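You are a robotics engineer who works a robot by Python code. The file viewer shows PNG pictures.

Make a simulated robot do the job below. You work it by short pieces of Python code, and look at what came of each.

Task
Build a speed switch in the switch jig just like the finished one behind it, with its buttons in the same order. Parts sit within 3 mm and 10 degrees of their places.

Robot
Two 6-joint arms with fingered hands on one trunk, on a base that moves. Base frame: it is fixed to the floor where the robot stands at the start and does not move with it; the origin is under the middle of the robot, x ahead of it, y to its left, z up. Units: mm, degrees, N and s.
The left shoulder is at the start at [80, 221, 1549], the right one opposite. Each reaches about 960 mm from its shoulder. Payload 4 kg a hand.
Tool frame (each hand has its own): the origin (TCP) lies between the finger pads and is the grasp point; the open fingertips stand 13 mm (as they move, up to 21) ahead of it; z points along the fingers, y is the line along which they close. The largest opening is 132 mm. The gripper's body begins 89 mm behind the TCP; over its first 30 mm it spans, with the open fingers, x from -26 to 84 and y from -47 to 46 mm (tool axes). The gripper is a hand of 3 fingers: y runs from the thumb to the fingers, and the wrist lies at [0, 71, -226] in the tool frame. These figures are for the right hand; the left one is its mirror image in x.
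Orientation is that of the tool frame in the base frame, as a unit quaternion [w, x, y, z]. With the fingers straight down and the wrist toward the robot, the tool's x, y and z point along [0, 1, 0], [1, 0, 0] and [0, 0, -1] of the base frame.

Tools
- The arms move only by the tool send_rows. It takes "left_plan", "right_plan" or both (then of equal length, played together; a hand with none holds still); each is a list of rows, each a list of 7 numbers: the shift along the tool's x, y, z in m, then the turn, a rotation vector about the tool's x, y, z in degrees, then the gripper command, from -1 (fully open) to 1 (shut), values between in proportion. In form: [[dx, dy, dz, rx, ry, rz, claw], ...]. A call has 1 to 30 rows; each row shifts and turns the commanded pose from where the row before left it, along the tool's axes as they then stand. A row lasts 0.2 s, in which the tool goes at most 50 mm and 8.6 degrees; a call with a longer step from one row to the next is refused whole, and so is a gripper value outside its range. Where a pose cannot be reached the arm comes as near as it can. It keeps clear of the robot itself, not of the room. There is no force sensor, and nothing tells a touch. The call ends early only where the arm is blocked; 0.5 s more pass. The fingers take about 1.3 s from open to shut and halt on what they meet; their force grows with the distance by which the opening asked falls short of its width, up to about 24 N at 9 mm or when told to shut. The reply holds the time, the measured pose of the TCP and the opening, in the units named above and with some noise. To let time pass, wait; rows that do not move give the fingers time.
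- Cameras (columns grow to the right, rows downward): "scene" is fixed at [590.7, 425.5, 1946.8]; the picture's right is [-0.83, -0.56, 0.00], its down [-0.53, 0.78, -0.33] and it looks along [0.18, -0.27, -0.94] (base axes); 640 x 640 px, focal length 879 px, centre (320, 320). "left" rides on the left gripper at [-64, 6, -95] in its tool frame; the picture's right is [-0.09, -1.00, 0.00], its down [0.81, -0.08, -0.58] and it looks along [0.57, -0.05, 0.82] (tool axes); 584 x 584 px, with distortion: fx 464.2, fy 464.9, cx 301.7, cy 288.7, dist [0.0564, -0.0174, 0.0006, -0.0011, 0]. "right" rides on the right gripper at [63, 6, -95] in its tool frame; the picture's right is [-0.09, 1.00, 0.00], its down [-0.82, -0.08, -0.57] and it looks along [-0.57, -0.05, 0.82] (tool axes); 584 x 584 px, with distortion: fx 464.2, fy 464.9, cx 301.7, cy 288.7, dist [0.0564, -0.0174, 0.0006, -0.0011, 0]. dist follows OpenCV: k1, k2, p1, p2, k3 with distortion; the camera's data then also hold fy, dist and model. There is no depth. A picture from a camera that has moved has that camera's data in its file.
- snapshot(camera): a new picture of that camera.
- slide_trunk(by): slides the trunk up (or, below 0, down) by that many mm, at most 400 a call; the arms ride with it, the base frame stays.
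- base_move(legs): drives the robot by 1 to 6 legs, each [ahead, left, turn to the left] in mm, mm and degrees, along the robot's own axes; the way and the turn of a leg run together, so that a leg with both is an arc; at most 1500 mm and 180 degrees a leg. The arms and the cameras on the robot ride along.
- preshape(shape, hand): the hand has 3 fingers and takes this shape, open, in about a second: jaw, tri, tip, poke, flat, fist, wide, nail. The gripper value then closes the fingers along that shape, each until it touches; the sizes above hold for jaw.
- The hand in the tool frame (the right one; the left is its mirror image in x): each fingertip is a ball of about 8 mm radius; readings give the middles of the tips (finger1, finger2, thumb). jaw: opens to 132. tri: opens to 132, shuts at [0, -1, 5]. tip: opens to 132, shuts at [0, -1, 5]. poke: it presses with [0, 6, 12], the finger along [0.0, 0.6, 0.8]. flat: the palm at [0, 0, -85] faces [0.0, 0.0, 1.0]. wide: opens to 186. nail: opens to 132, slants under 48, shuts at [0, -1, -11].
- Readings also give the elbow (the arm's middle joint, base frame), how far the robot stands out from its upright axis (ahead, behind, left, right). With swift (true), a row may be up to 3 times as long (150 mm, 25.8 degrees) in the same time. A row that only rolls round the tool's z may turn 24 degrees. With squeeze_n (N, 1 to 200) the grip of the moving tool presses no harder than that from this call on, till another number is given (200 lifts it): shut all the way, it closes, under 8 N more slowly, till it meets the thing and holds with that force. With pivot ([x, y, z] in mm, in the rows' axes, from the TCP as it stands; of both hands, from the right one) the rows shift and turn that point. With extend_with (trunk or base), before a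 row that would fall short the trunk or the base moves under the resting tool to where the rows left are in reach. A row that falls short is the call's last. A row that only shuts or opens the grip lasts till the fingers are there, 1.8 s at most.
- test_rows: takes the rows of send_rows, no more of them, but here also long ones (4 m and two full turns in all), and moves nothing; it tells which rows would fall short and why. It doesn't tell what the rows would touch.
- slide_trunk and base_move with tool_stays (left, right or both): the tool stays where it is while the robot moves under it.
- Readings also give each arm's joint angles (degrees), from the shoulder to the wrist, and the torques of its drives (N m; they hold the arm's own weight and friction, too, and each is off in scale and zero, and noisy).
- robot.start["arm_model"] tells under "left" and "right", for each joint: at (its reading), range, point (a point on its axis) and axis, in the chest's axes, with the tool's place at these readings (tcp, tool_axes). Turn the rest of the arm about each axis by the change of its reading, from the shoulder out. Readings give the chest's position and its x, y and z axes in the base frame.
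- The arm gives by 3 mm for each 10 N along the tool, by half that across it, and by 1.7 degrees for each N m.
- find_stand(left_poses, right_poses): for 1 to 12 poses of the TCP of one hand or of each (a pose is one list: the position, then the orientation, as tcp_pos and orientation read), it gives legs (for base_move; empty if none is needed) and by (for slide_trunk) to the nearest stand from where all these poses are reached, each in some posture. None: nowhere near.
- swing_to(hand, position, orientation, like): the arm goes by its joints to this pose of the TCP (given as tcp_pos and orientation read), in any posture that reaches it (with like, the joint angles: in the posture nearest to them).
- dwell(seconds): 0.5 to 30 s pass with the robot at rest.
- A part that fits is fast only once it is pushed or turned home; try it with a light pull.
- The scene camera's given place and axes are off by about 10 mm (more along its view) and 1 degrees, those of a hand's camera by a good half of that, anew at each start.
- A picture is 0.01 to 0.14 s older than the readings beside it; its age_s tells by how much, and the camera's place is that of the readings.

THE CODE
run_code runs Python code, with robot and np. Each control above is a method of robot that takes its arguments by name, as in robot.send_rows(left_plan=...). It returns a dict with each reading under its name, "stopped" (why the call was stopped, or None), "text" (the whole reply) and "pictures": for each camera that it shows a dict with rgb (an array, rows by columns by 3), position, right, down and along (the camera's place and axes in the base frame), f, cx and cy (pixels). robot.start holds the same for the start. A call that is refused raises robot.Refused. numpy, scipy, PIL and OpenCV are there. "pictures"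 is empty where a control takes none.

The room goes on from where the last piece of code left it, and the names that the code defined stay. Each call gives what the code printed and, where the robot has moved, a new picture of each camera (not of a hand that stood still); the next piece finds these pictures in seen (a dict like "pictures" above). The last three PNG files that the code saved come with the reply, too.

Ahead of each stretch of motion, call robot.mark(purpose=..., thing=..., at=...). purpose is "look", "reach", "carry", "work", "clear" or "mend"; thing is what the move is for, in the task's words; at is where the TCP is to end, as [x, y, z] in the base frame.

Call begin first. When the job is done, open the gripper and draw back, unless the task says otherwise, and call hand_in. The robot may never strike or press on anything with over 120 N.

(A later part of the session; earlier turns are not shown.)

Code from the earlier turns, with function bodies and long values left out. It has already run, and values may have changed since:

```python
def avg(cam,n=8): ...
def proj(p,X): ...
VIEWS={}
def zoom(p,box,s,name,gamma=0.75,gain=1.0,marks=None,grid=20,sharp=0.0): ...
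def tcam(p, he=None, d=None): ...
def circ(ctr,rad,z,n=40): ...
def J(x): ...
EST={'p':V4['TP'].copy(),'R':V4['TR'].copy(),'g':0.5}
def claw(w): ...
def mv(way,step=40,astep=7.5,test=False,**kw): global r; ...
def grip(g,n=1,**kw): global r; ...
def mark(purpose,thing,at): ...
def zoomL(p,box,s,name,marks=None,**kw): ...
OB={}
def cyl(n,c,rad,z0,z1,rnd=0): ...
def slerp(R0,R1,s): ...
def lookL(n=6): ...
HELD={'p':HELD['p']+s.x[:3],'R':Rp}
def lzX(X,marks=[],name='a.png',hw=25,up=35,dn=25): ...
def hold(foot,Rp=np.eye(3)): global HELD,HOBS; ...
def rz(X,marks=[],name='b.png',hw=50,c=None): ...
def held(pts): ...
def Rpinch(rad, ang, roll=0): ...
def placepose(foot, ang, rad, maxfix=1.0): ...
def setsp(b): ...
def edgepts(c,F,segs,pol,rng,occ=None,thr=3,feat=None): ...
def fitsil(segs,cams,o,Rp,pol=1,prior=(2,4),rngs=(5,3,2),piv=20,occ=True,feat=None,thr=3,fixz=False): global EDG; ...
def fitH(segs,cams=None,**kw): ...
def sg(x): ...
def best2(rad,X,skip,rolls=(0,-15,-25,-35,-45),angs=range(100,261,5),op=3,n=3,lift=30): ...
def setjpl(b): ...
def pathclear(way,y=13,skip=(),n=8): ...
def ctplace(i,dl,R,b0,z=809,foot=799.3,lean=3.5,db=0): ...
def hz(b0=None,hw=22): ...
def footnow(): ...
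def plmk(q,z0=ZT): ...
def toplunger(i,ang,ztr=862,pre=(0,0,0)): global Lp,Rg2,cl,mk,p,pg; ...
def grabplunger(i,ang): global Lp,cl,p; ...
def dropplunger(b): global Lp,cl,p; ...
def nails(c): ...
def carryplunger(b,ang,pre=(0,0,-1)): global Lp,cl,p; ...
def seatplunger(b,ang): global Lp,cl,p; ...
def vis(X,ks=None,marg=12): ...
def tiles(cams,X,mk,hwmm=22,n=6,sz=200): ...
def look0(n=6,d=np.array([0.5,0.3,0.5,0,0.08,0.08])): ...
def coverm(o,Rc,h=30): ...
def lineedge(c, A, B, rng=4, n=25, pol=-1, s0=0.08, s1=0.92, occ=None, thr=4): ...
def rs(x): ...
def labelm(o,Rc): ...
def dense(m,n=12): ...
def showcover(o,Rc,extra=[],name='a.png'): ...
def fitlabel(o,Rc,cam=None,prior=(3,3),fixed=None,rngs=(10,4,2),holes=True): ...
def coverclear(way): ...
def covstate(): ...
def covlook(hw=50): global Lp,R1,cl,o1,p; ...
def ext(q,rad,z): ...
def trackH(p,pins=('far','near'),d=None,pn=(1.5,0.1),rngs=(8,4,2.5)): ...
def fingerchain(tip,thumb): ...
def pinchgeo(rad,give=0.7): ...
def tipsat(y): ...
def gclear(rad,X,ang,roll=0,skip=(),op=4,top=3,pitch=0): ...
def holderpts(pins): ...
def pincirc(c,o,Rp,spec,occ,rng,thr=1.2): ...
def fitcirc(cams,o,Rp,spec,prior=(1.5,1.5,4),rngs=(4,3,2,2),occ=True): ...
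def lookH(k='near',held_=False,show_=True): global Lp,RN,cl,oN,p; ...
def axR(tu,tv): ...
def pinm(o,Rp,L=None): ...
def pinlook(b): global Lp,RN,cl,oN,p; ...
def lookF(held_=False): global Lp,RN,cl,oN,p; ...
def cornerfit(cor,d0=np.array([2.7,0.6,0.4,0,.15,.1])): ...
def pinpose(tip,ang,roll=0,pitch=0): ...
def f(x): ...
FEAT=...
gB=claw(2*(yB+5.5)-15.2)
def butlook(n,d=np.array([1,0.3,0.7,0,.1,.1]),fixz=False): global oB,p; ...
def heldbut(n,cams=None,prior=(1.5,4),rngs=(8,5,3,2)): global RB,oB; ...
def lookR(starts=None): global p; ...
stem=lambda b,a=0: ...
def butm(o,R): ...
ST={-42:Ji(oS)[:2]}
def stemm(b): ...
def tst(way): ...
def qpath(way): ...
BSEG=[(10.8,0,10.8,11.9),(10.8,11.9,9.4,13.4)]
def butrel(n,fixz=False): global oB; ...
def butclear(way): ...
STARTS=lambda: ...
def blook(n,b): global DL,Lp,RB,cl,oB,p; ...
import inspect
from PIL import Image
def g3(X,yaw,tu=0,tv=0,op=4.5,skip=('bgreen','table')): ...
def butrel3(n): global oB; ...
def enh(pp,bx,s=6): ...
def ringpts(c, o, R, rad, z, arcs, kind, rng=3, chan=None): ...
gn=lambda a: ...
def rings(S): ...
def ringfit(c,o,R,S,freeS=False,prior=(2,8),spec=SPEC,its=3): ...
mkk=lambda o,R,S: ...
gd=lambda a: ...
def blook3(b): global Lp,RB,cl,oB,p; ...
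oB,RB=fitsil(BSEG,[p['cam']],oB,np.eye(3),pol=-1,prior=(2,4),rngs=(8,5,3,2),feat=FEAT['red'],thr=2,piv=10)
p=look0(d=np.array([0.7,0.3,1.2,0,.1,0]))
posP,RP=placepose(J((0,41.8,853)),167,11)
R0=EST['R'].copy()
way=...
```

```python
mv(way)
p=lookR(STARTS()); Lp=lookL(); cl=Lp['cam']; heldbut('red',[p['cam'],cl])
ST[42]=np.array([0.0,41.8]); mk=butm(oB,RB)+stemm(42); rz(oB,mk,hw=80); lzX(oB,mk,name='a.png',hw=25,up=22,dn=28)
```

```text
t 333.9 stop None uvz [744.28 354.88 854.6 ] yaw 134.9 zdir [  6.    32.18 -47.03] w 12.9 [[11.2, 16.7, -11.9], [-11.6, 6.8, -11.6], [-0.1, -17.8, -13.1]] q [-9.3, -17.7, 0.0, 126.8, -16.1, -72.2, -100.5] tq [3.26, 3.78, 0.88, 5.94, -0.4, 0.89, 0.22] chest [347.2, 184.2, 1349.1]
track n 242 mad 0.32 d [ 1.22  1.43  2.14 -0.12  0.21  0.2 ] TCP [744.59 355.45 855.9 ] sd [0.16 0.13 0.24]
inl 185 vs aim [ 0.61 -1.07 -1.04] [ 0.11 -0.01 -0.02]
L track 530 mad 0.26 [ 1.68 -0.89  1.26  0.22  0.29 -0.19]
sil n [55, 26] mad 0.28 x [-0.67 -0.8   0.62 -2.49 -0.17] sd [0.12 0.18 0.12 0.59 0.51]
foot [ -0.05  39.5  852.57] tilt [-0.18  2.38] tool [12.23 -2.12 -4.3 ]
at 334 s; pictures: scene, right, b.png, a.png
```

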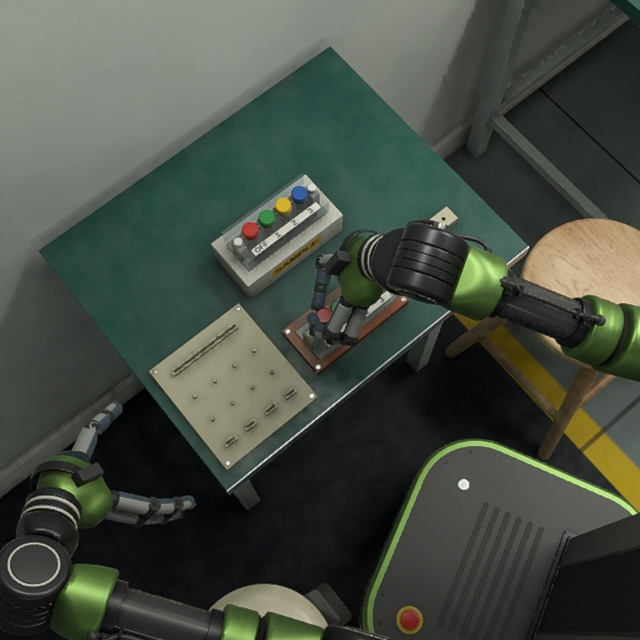

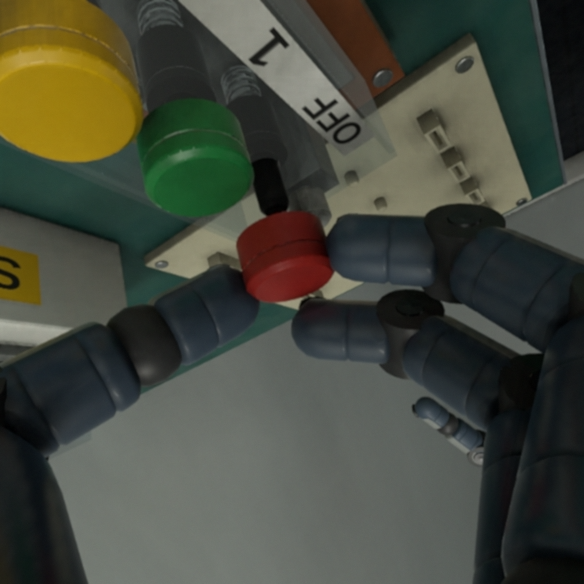

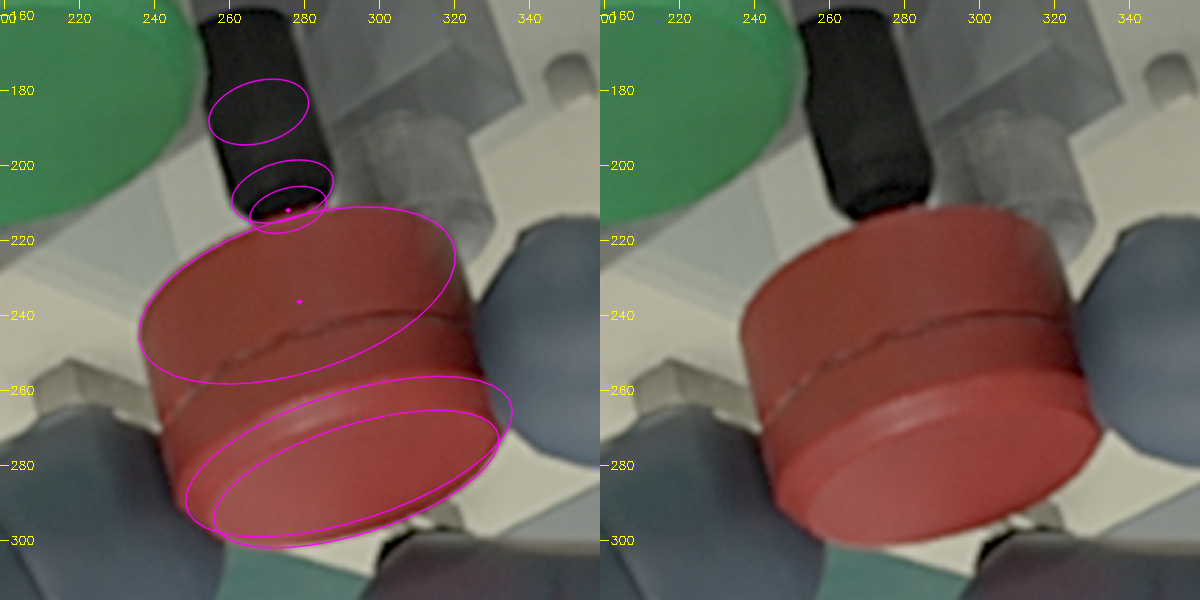

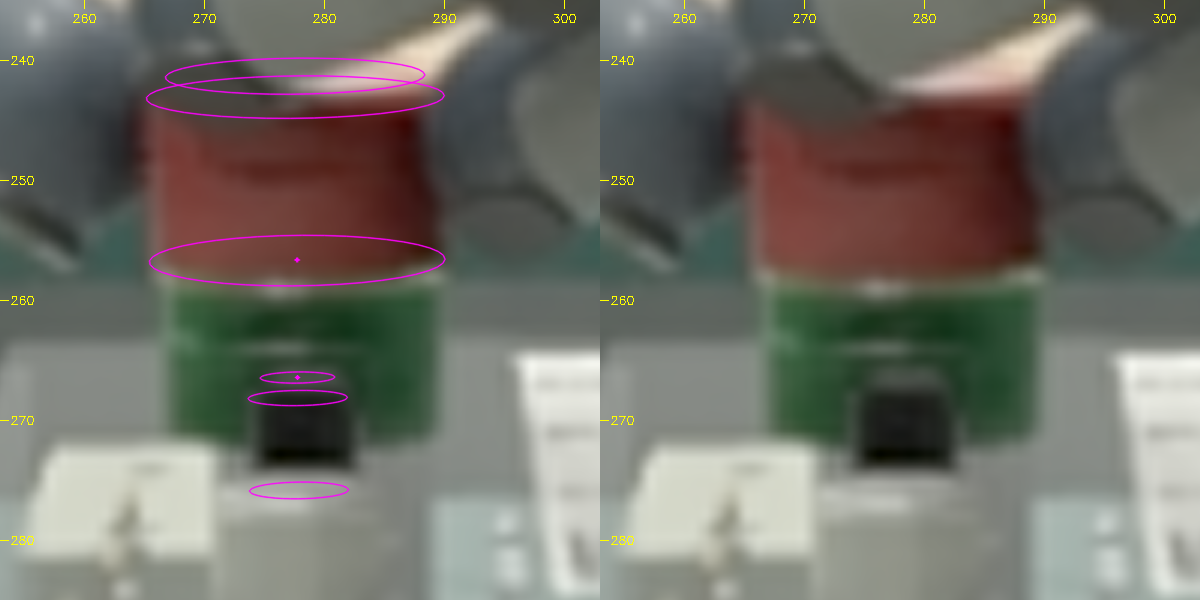

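```python
ST[42]=np.array([-0.2,41.75])
dp=J((*ST[42],846.6))-held([0,0,0]); print(dp)
mv([(EST['p']+dp,EST['R'],1,4)])
blook('red',42)
```

```text
[-0.17  2.25 -5.97]
t 334.7 stop None uvz [742.94 356.99 849.7 ] yaw 134.8 zdir [  5.96  32.26 -46.98] w 12.9 [[11.2, 16.7, -11.9], [-11.6, 6.8, -11.6], [-0.1, -17.8, -13.1]] q [-9.8, -17.9, 0.0, 125.9, -16.4, -71.2, -99.9] tq [2.71, 2.41, 2.25, 5.41, -0.54, 0.86, 0.35] chest [347.3, 184.3, 1349.1]
track n 235 mad 0.42 d [-0.38  0.21  1.91 -0.01  0.07  0.1 ] TCP [743.42 358.13 849.42] sd [0.17 0.14 0.21]
inl 183 vs aim [-1.    0.43 -0.52] [ 0.15 -0.1   0.02]
L track 530 mad 0.24 [ 1.47 -0.89  1.35  0.22  0.28 -0.19]
foot - stem [-0.99  0.44  1.74] L px foot [279.05 264.47] stem [277.95 266.39]
at 335 s; pictures: scene, right, b.png, a.png
```

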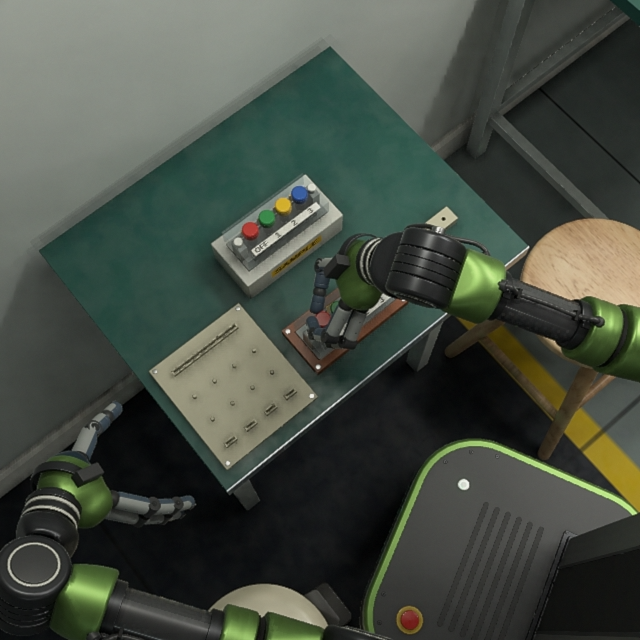

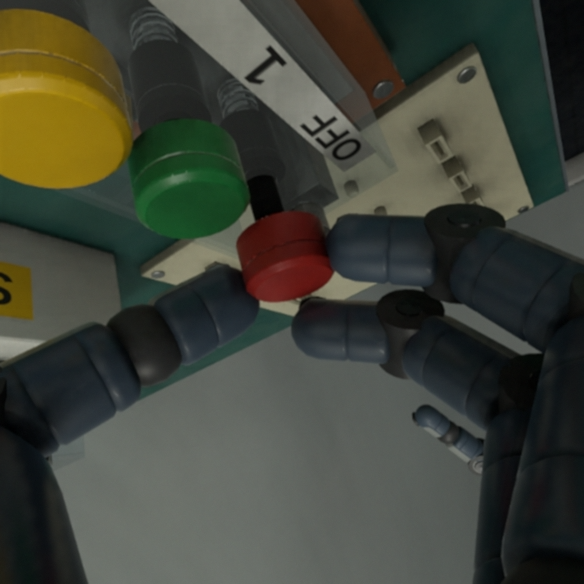

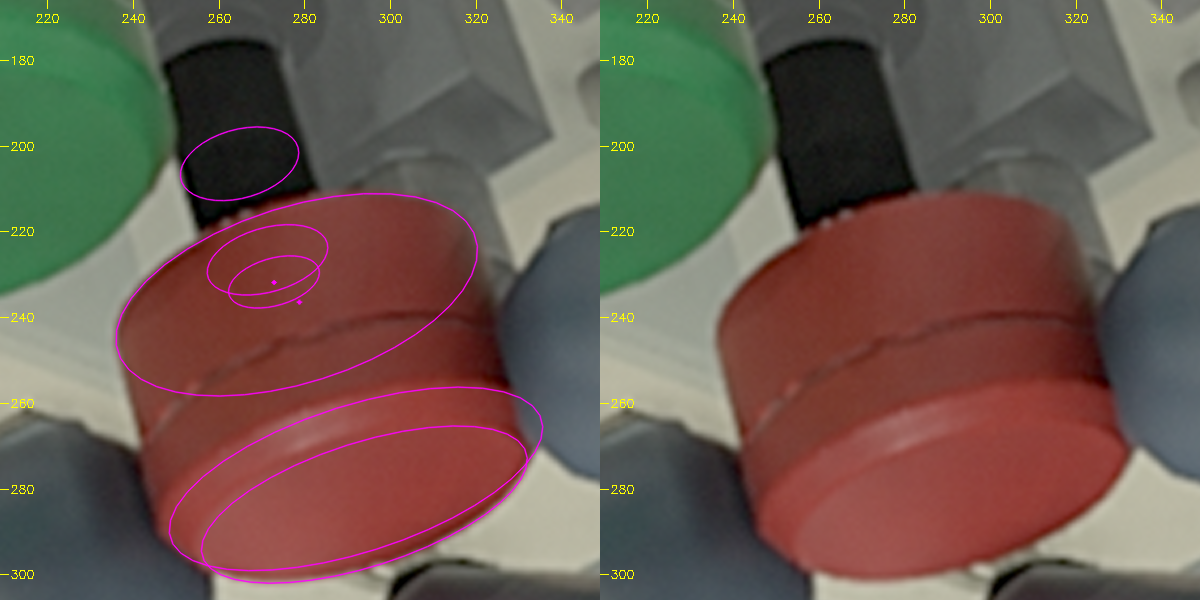

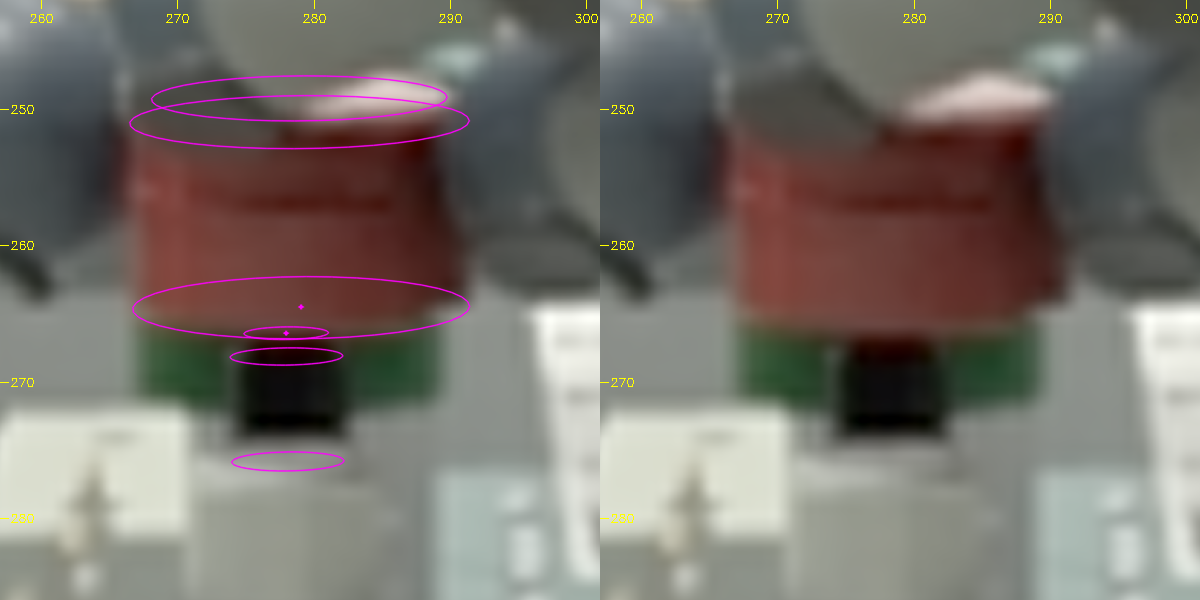

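```python
mv([(EST['p']+[0.7,-0.4,-0.8],EST['R'],1,3),(EST['p']+[0.7,-0.4,-5.2],EST['R'],1,2.5)])
blook('red',42)
```

```text
t 335.6 stop None uvz [745.25 359.02 843.8 ] yaw 134.8 zdir [  6.11  32.24 -46.97] w 12.9 [[11.2, 16.7, -11.9], [-11.6, 6.8, -11.6], [-0.1, -17.8, -13.1]] q [-9.8, -17.7, 0.0, 124.9, -16.5, -70.6, -99.6] tq [3.25, 2.54, 1.6, 6.1, -0.57, 0.79, 0.26] chest [347.3, 184.3, 1349.1]
track n 216 mad 0.33 d [ 0.3   0.11  2.25 -0.24  0.13  0.11] TCP [744.78 359.2  844.41] sd [0.14 0.16 0.19]
inl 158 vs aim [0.67 1.47 0.19] [-0.11  0.05  0.02]
L track 530 mad 0.23 [ 1.46 -0.89  1.22  0.22  0.28 -0.19]
foot - stem [ 0.39  1.5  -3.24] L px foot [277.55 270.31] stem [277.98 266.35]
at 336 s; pictures: scene, right, b.png, a.png
```

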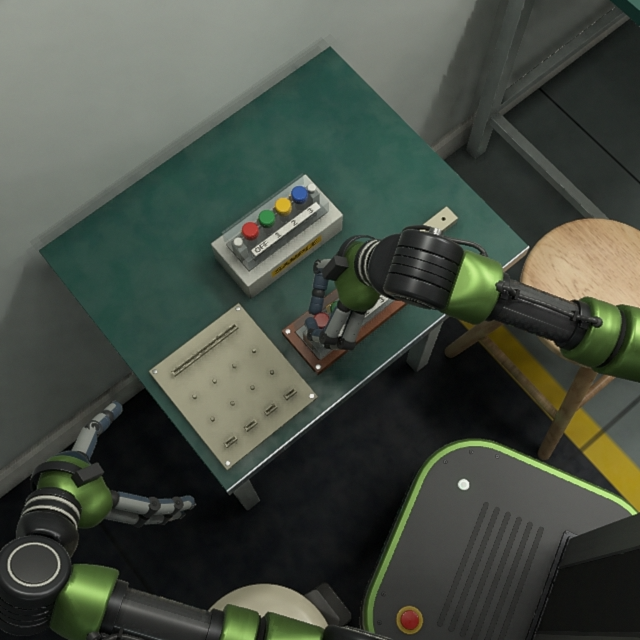

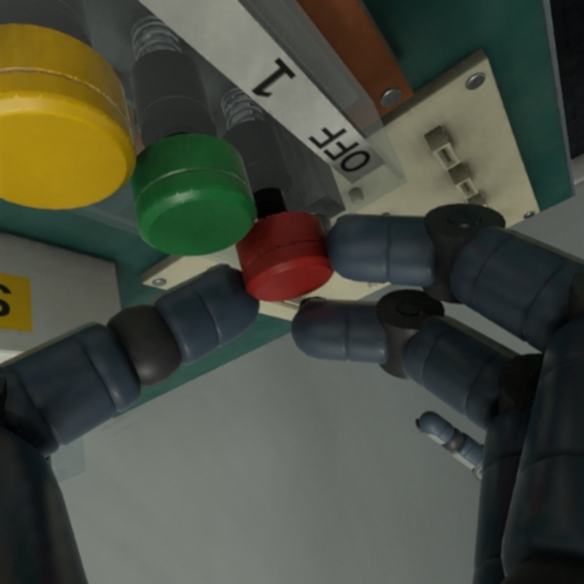

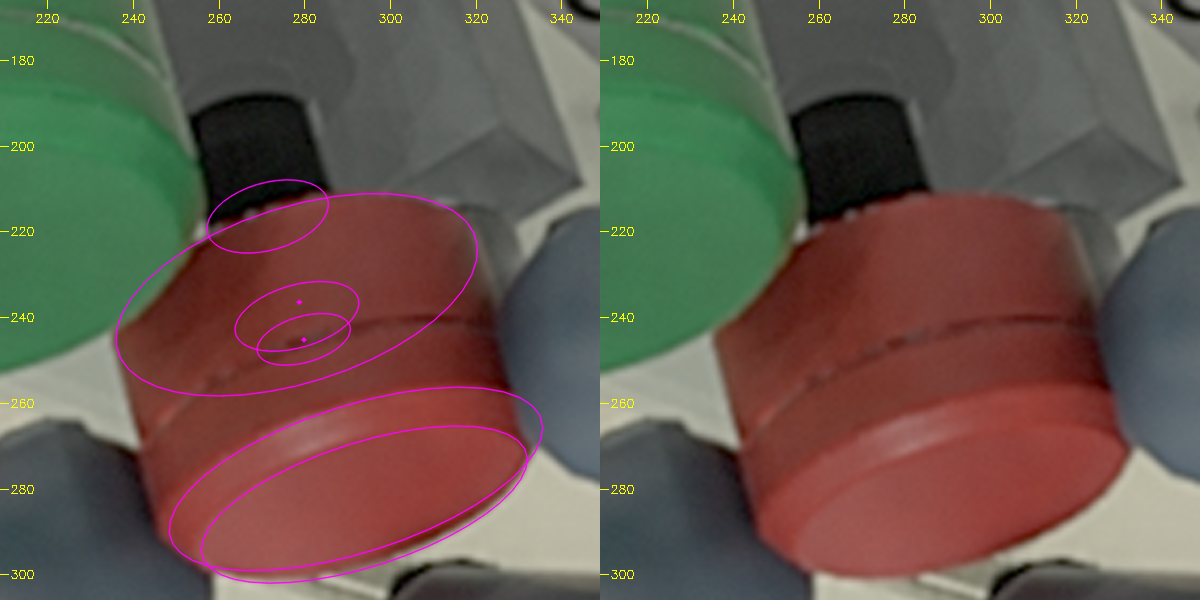

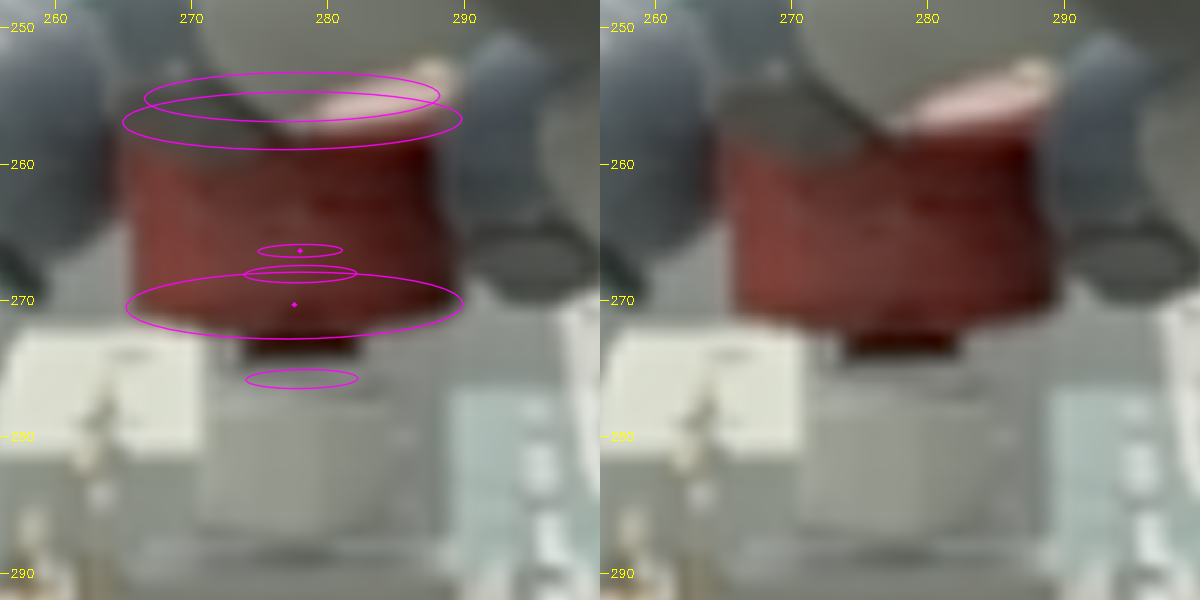

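```python
ks=list(VIEWS.keys())[-2:]; ims=[]
for k in ks:
    c=VIEWS[k]['cam']; X=J((0,41.75,815)); u0,v0=np.round(proj(c,X)); hw=60
    mk=[proj(c,J(circ((0,41.75),6.5,z))) for z in (805,810,826)]
    ims.append(zoom(c,(u0-hw,v0-hw,u0+hw,v0+hw),5,None,grid=20,sharp=1,marks=mk,gamma=0.5))
Image.fromarray(np.hstack(ims)).save('b.png')
```

```text
at 336 s; pictures: b.png
```

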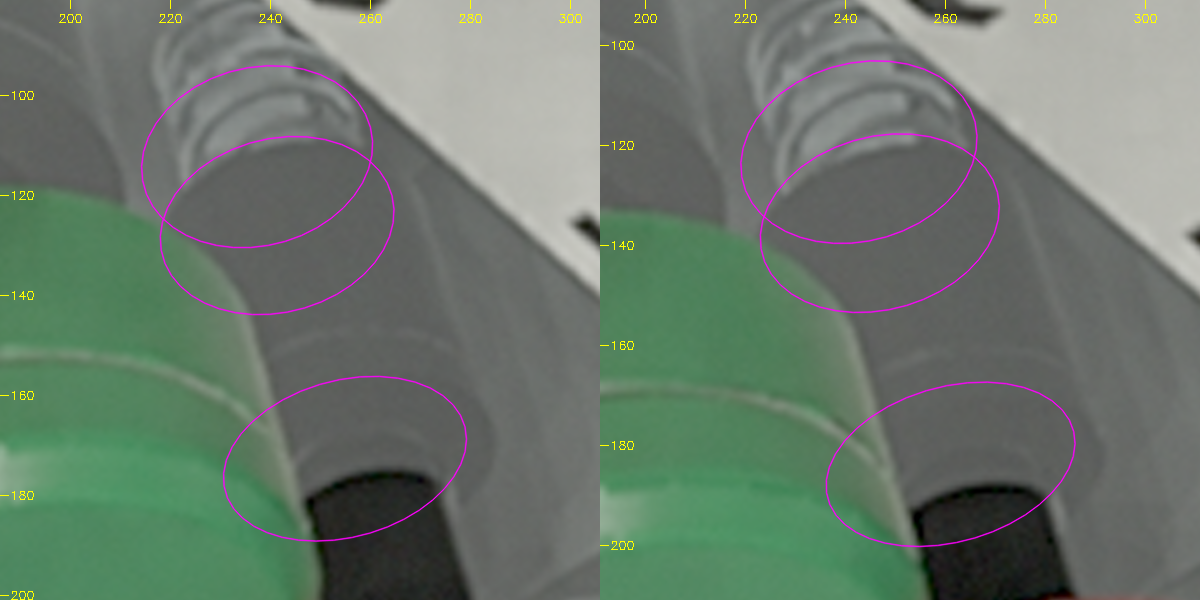

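```python
mv([(EST['p']+[-0.3,-0.9,-4.0],EST['R'],1,2.5)])
blook('red',42)
```

```text
t 336.4 stop None uvz [745.   358.11 840.1 ] yaw 134.7 zdir [  6.04  32.16 -47.04] w 12.7 [[12.2, 17.0, -9.8], [-11.6, 6.8, -11.6], [-0.1, -17.8, -13.1]] q [-9.6, -18.0, 0.0, 124.6, -16.5, -69.9, -99.5] tq [4.13, 3.12, 1.52, 5.15, -0.32, 0.87, 0.3] chest [347.3, 184.3, 1349.1]
track n 182 mad 0.19 d [-0.14 -0.88  3.93 -0.75  0.05 -0.02] TCP [744.22 356.77 842.8 ] sd [0.19 0.19 0.24]
inl 144 vs aim [-0.26 -1.53  2.39] [-0.58 -0.14 -0.07]
L track 529 mad 0.25 [ 1.55 -0.87  1.27  0.22  0.28 -0.18]
foot - stem [-0.2  -0.96 -4.74] L px foot [278.32 271.57] stem [278.   266.37]
at 336 s; pictures: scene, right, b.png, a.png
```

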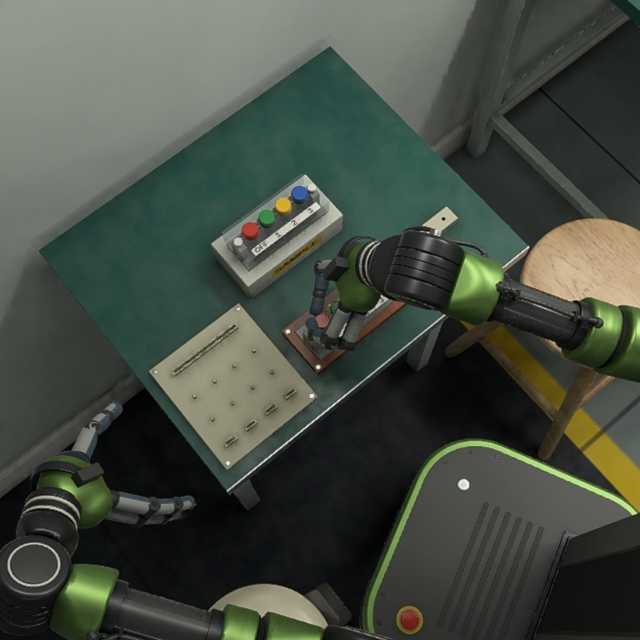

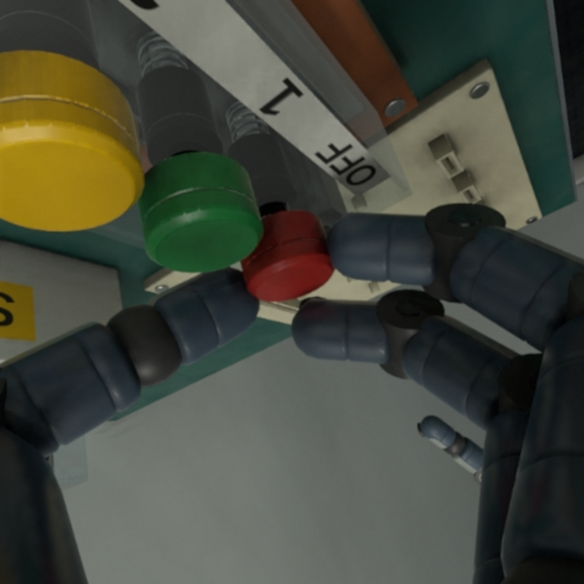

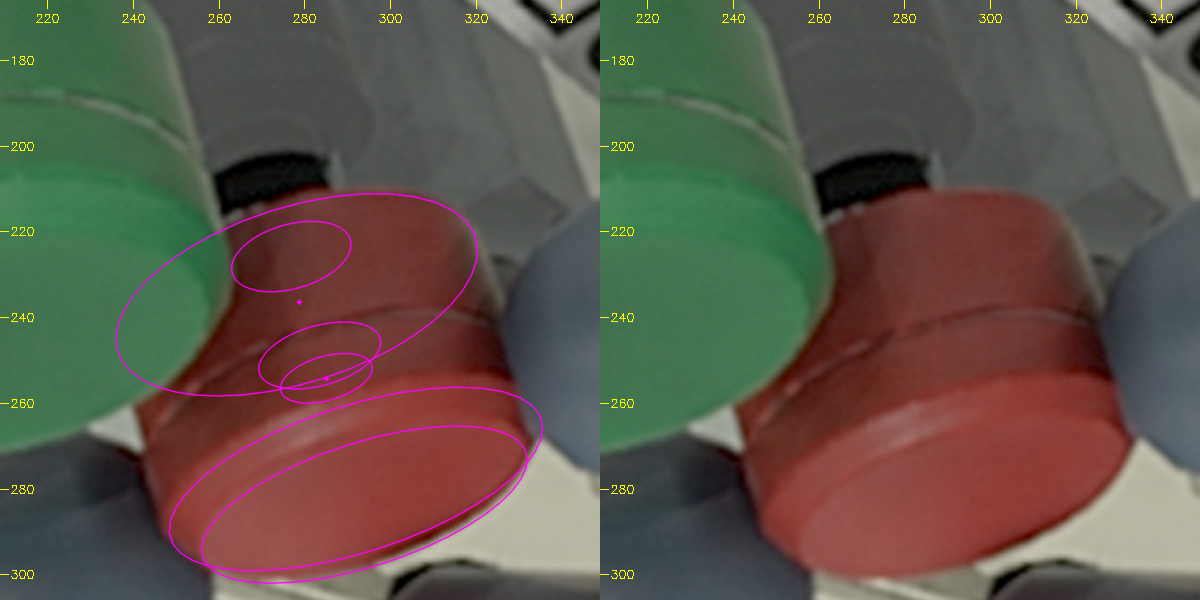

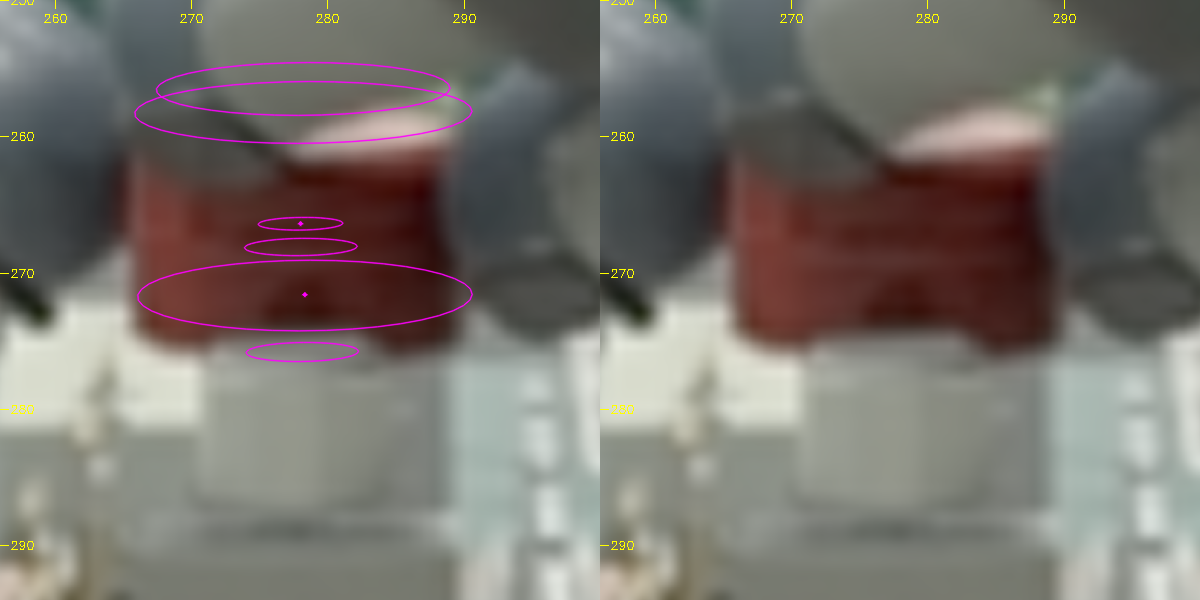

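```python
EST['p']=EST['p']+[0,1.2,-2.3]
mark('clear','red button',EST['p']+[0,0,25])
grip(claw(26))
Lp=lookL(); cl=Lp['cam']; p=lookR(STARTS())
mk=butm(J((-0.1,41.8,836)),np.eye(3)); rz(J((0,41.8,840)),mk,hw=100); lzX(J((0,41.8,838)),mk,name='a.png',hw=28,up=28,dn=28)
```

```text
t 337.6 stop None uvz [744.93 357.99 840.  ] yaw 134.9 zdir [  5.84  32.21 -47.03] w 26.2 [[11.3, 22.2, -11.1], [-12.7, 20.0, -10.2], [-0.2, -21.9, -12.3]] q [-9.6, -18.0, 0.0, 124.6, -16.5, -69.9, -99.5] tq [4.0, 4.14, 1.9, 5.97, -0.41, 0.74, 0.32] chest [347.3, 184.3, 1349.1]
L track 530 mad 0.23 [ 1.45 -0.92  1.3   0.22  0.27 -0.19]
track n 224 mad 0.36 d [ 0.04 -0.59  2.26 -0.39 -0.09  0.11] TCP [744.21 357.47 841.85] sd [0.18 0.12 0.18]
inl 178 vs aim [-0.01 -0.5   1.35] [ 0.34 -0.12  0.13]
at 338 s; pictures: scene, right, b.png, a.png
```

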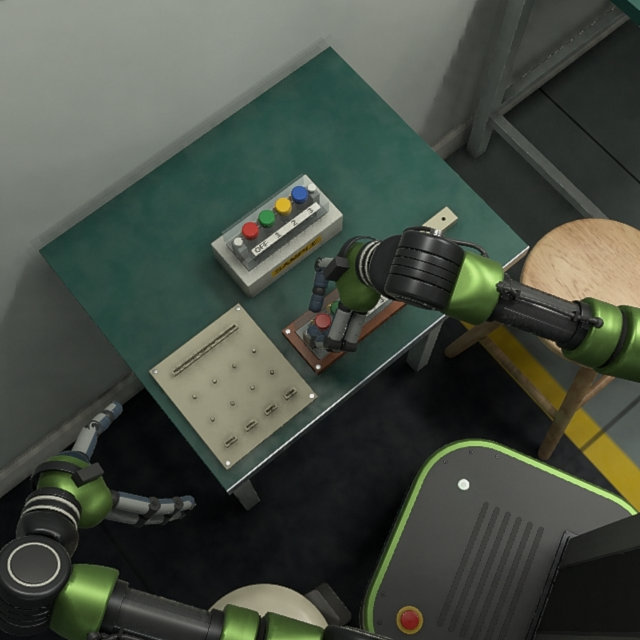

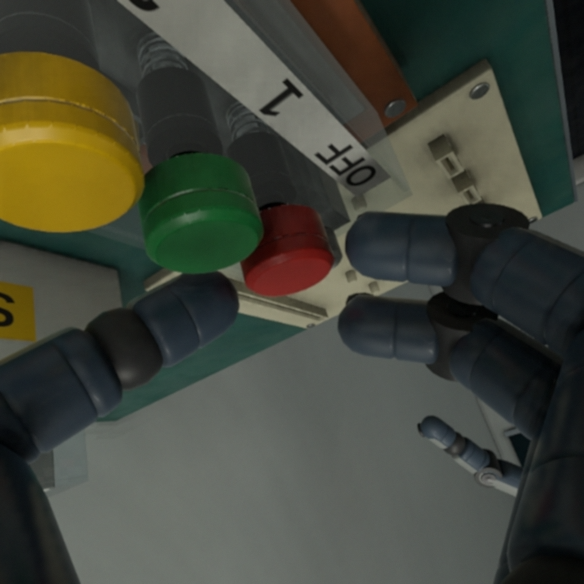

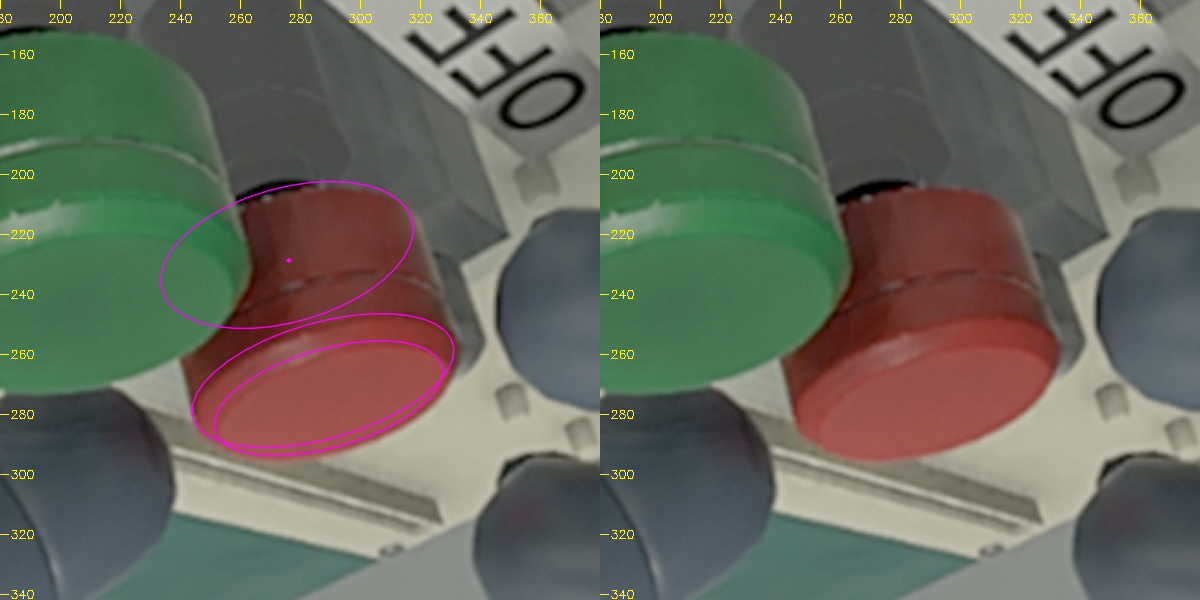

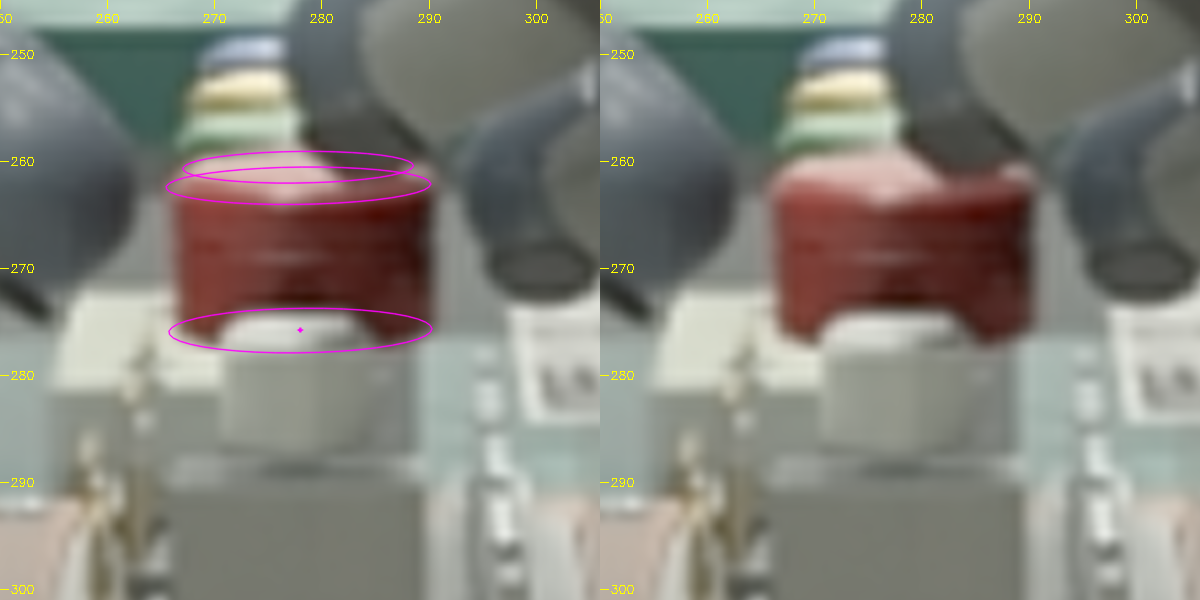

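```python
cyl('jb42',J((-0.2,41.8,0))[:2],11,836,849.5)
p0,R0=EST['p'].copy(),EST['R'].copy(); g0=EST['g']
Rend=Rpinch(11,167,-22)
way=[(p0+[0,0,26],R0,g0,13),(p0+[5,-25,62],slerp(R0,Rend,0.2),g0),(np.array([765,250,935.]),slerp(R0,Rend,0.7),claw(45)),(np.array([790,165,950.]),Rend,claw(46))]
print(pathclear(way,y=22,n=12),pathclear(way,y=31,n=12)); print(tst(way)); print(qpath(way))
```

```text
[(3.6, 'jb42'), (15.9, 'jb42'), (51.4, 'jb14'), (74.1, 'sample')] [(3.6, 'cover'), (20.8, 'jb42'), (52.4, 'jb14'), (70.0, 'sample')]
(10, 'every row is in reach')
[(-10, -16, 127), (-6, -14, 133), (7, -12, 139), (24, -8, 139)]
at 338 s; pictures: scene
```

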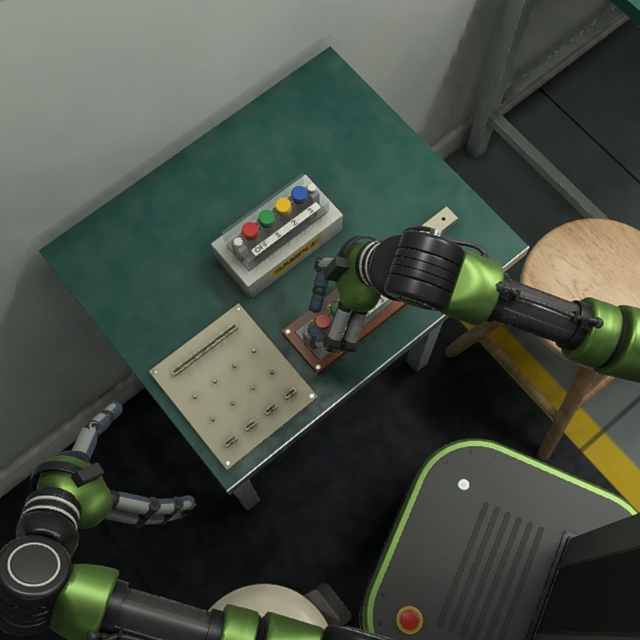

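```python
way=[(p0+[0,0,26],R0,g0,13),(p0+[5,-25,62],slerp(R0,Rend,0.2),g0),(np.array([765,250,935.]),slerp(R0,Rend,0.7),-0.3),(np.array([790,150,950.]),Rend,-1)]
mark('clear','red button',way[-1][0])
mv(way)
S_=avg('scene',10); Lp=lookL(); cl=Lp['cam']
im=Image.fromarray(np.clip(S_['rgb'],0,255).astype(np.uint8)).crop((195,160,425,390)).resize((1150,1150),Image.LANCZOS); im.save('s.png')
im=Image.fromarray(np.clip(255*(Lp['rgb']/255.)**0.7,0,255).astype(np.uint8)[::-1,::-1]).crop((70,170,340,350)).resize((1350,900),Image.LANCZOS); im.save('a.png')
```

```text
t 340.2 stop None uvz [790.67 150.88 948.6 ] yaw 132.9 zdir [  4.33  21.47 -52.95] w 131.9 [[11.9, 73.7, 5.5], [-12.4, 73.9, 5.8], [0.0, -75.7, 4.0]] q [28.5, -9.1, 0.0, 139.9, -0.8, -93.3, -142.9] tq [2.57, 5.19, 1.37, 4.26, -0.26, 0.75, 0.12] chest [347.5, 183.9, 1349.1]
L track 528 mad 0.26 [ 1.75 -1.    1.14  0.21  0.3  -0.2 ]
at 340 s; pictures: scene, right, s.png, a.png
```

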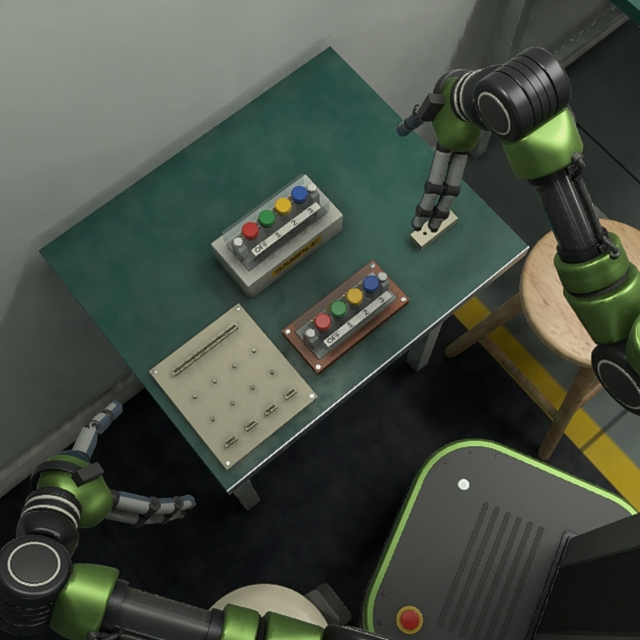

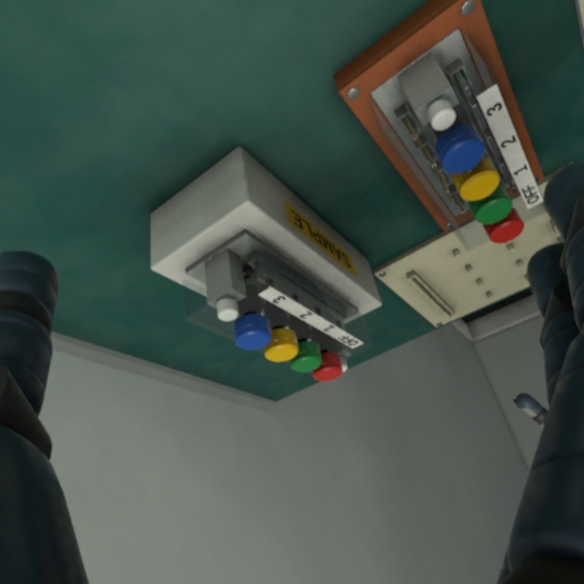

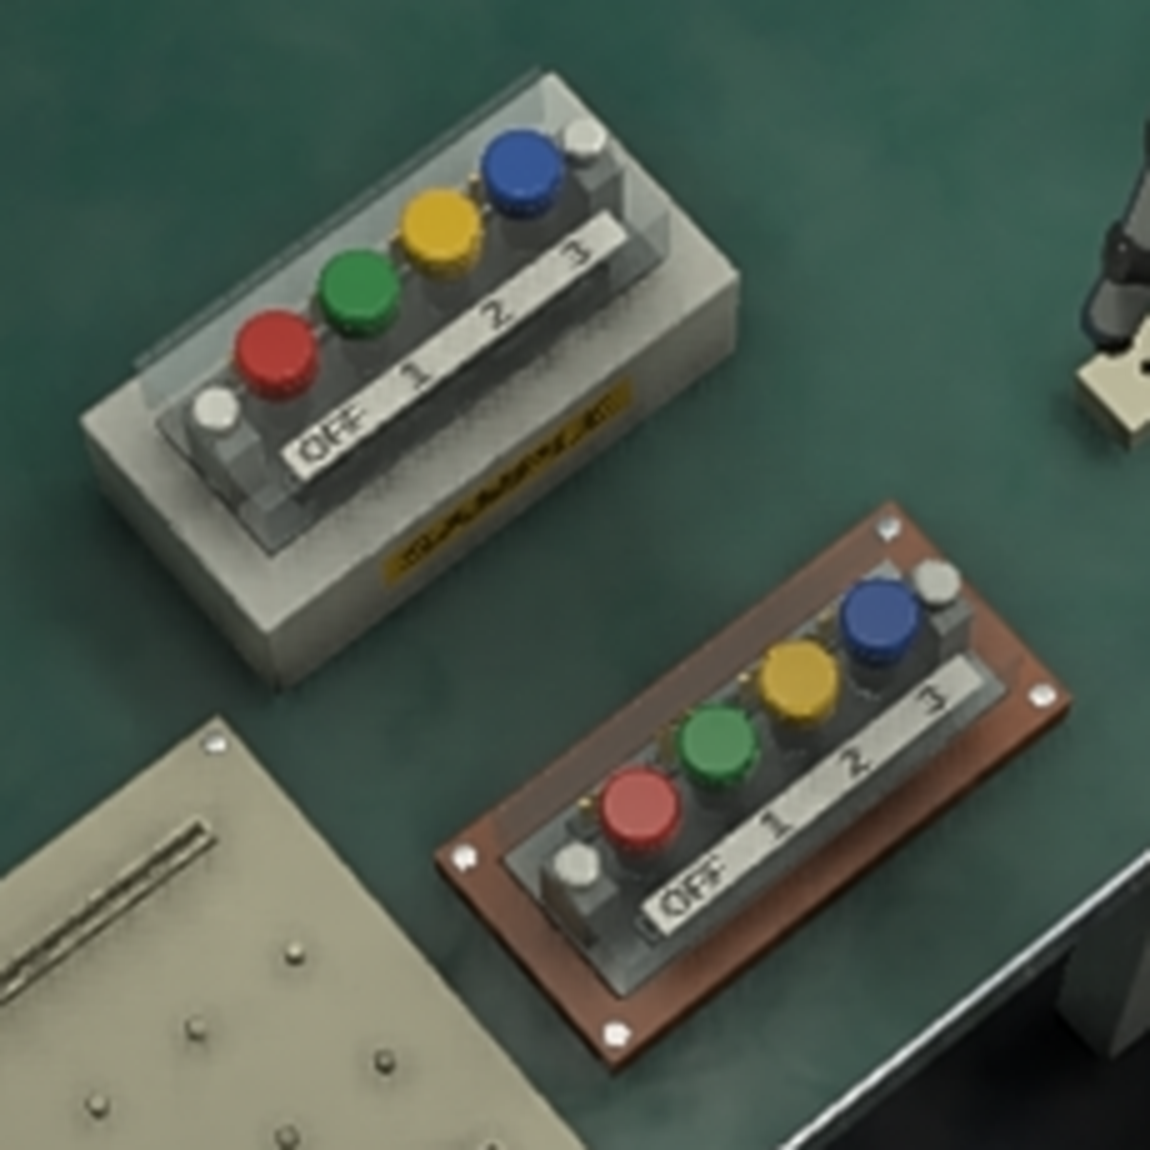

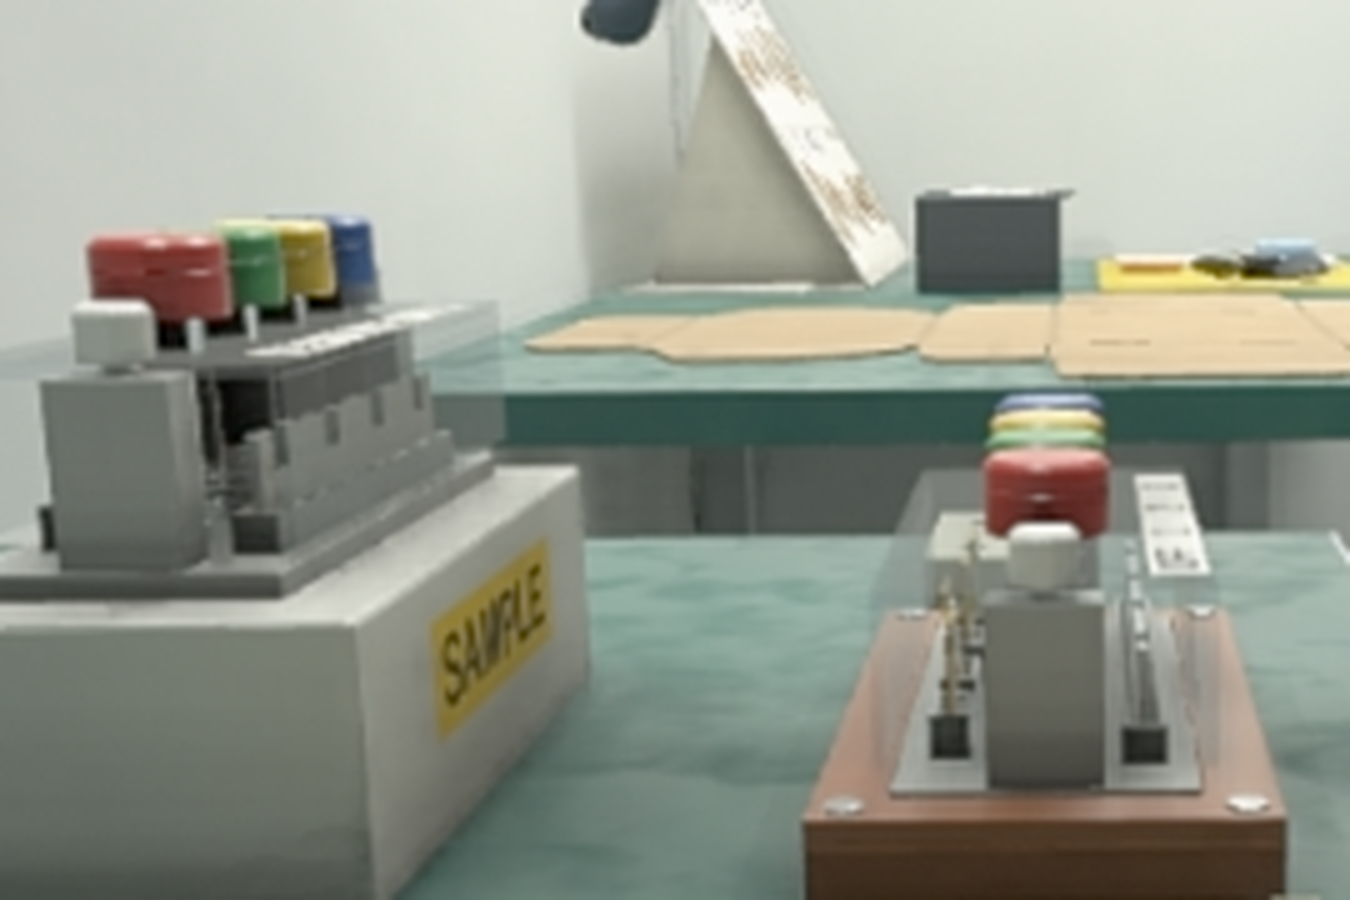

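```python
for k in ('pillarL',):
    try: print(inspect.getclosurevars(OB[k]).nonlocals)
    except Exception as e: print(e)
Image.fromarray(np.hstack([zoomL(Lp,(65,205,135,295),8,None,grid=10,gamma=0.7),zoomL(Lp,(245,245,315,335),8,None,grid=10,gamma=0.7)])).save('a.png')
pR=avg('right',10); cR_=tcam(pR,None,np.array([0.7,0.3,1.5,0,.1,0]))
a=Image.fromarray(np.clip(255*(pR['rgb']/255.)**0.65,0,255).astype(np.uint8))
Image.fromarray(np.hstack([np.array(a.crop((170,210,380,400)).rotate(180).resize((735,665),Image.LANCZOS)),np.array(a.crop((350,30,560,250)).rotate(180).resize((635,665),Image.LANCZOS))])).save('b.png')
```

```text
{'hi': (10, 69, 828.6), 'lo': (-10, 57, 790)}
at 340 s; pictures: a.png, b.png
```

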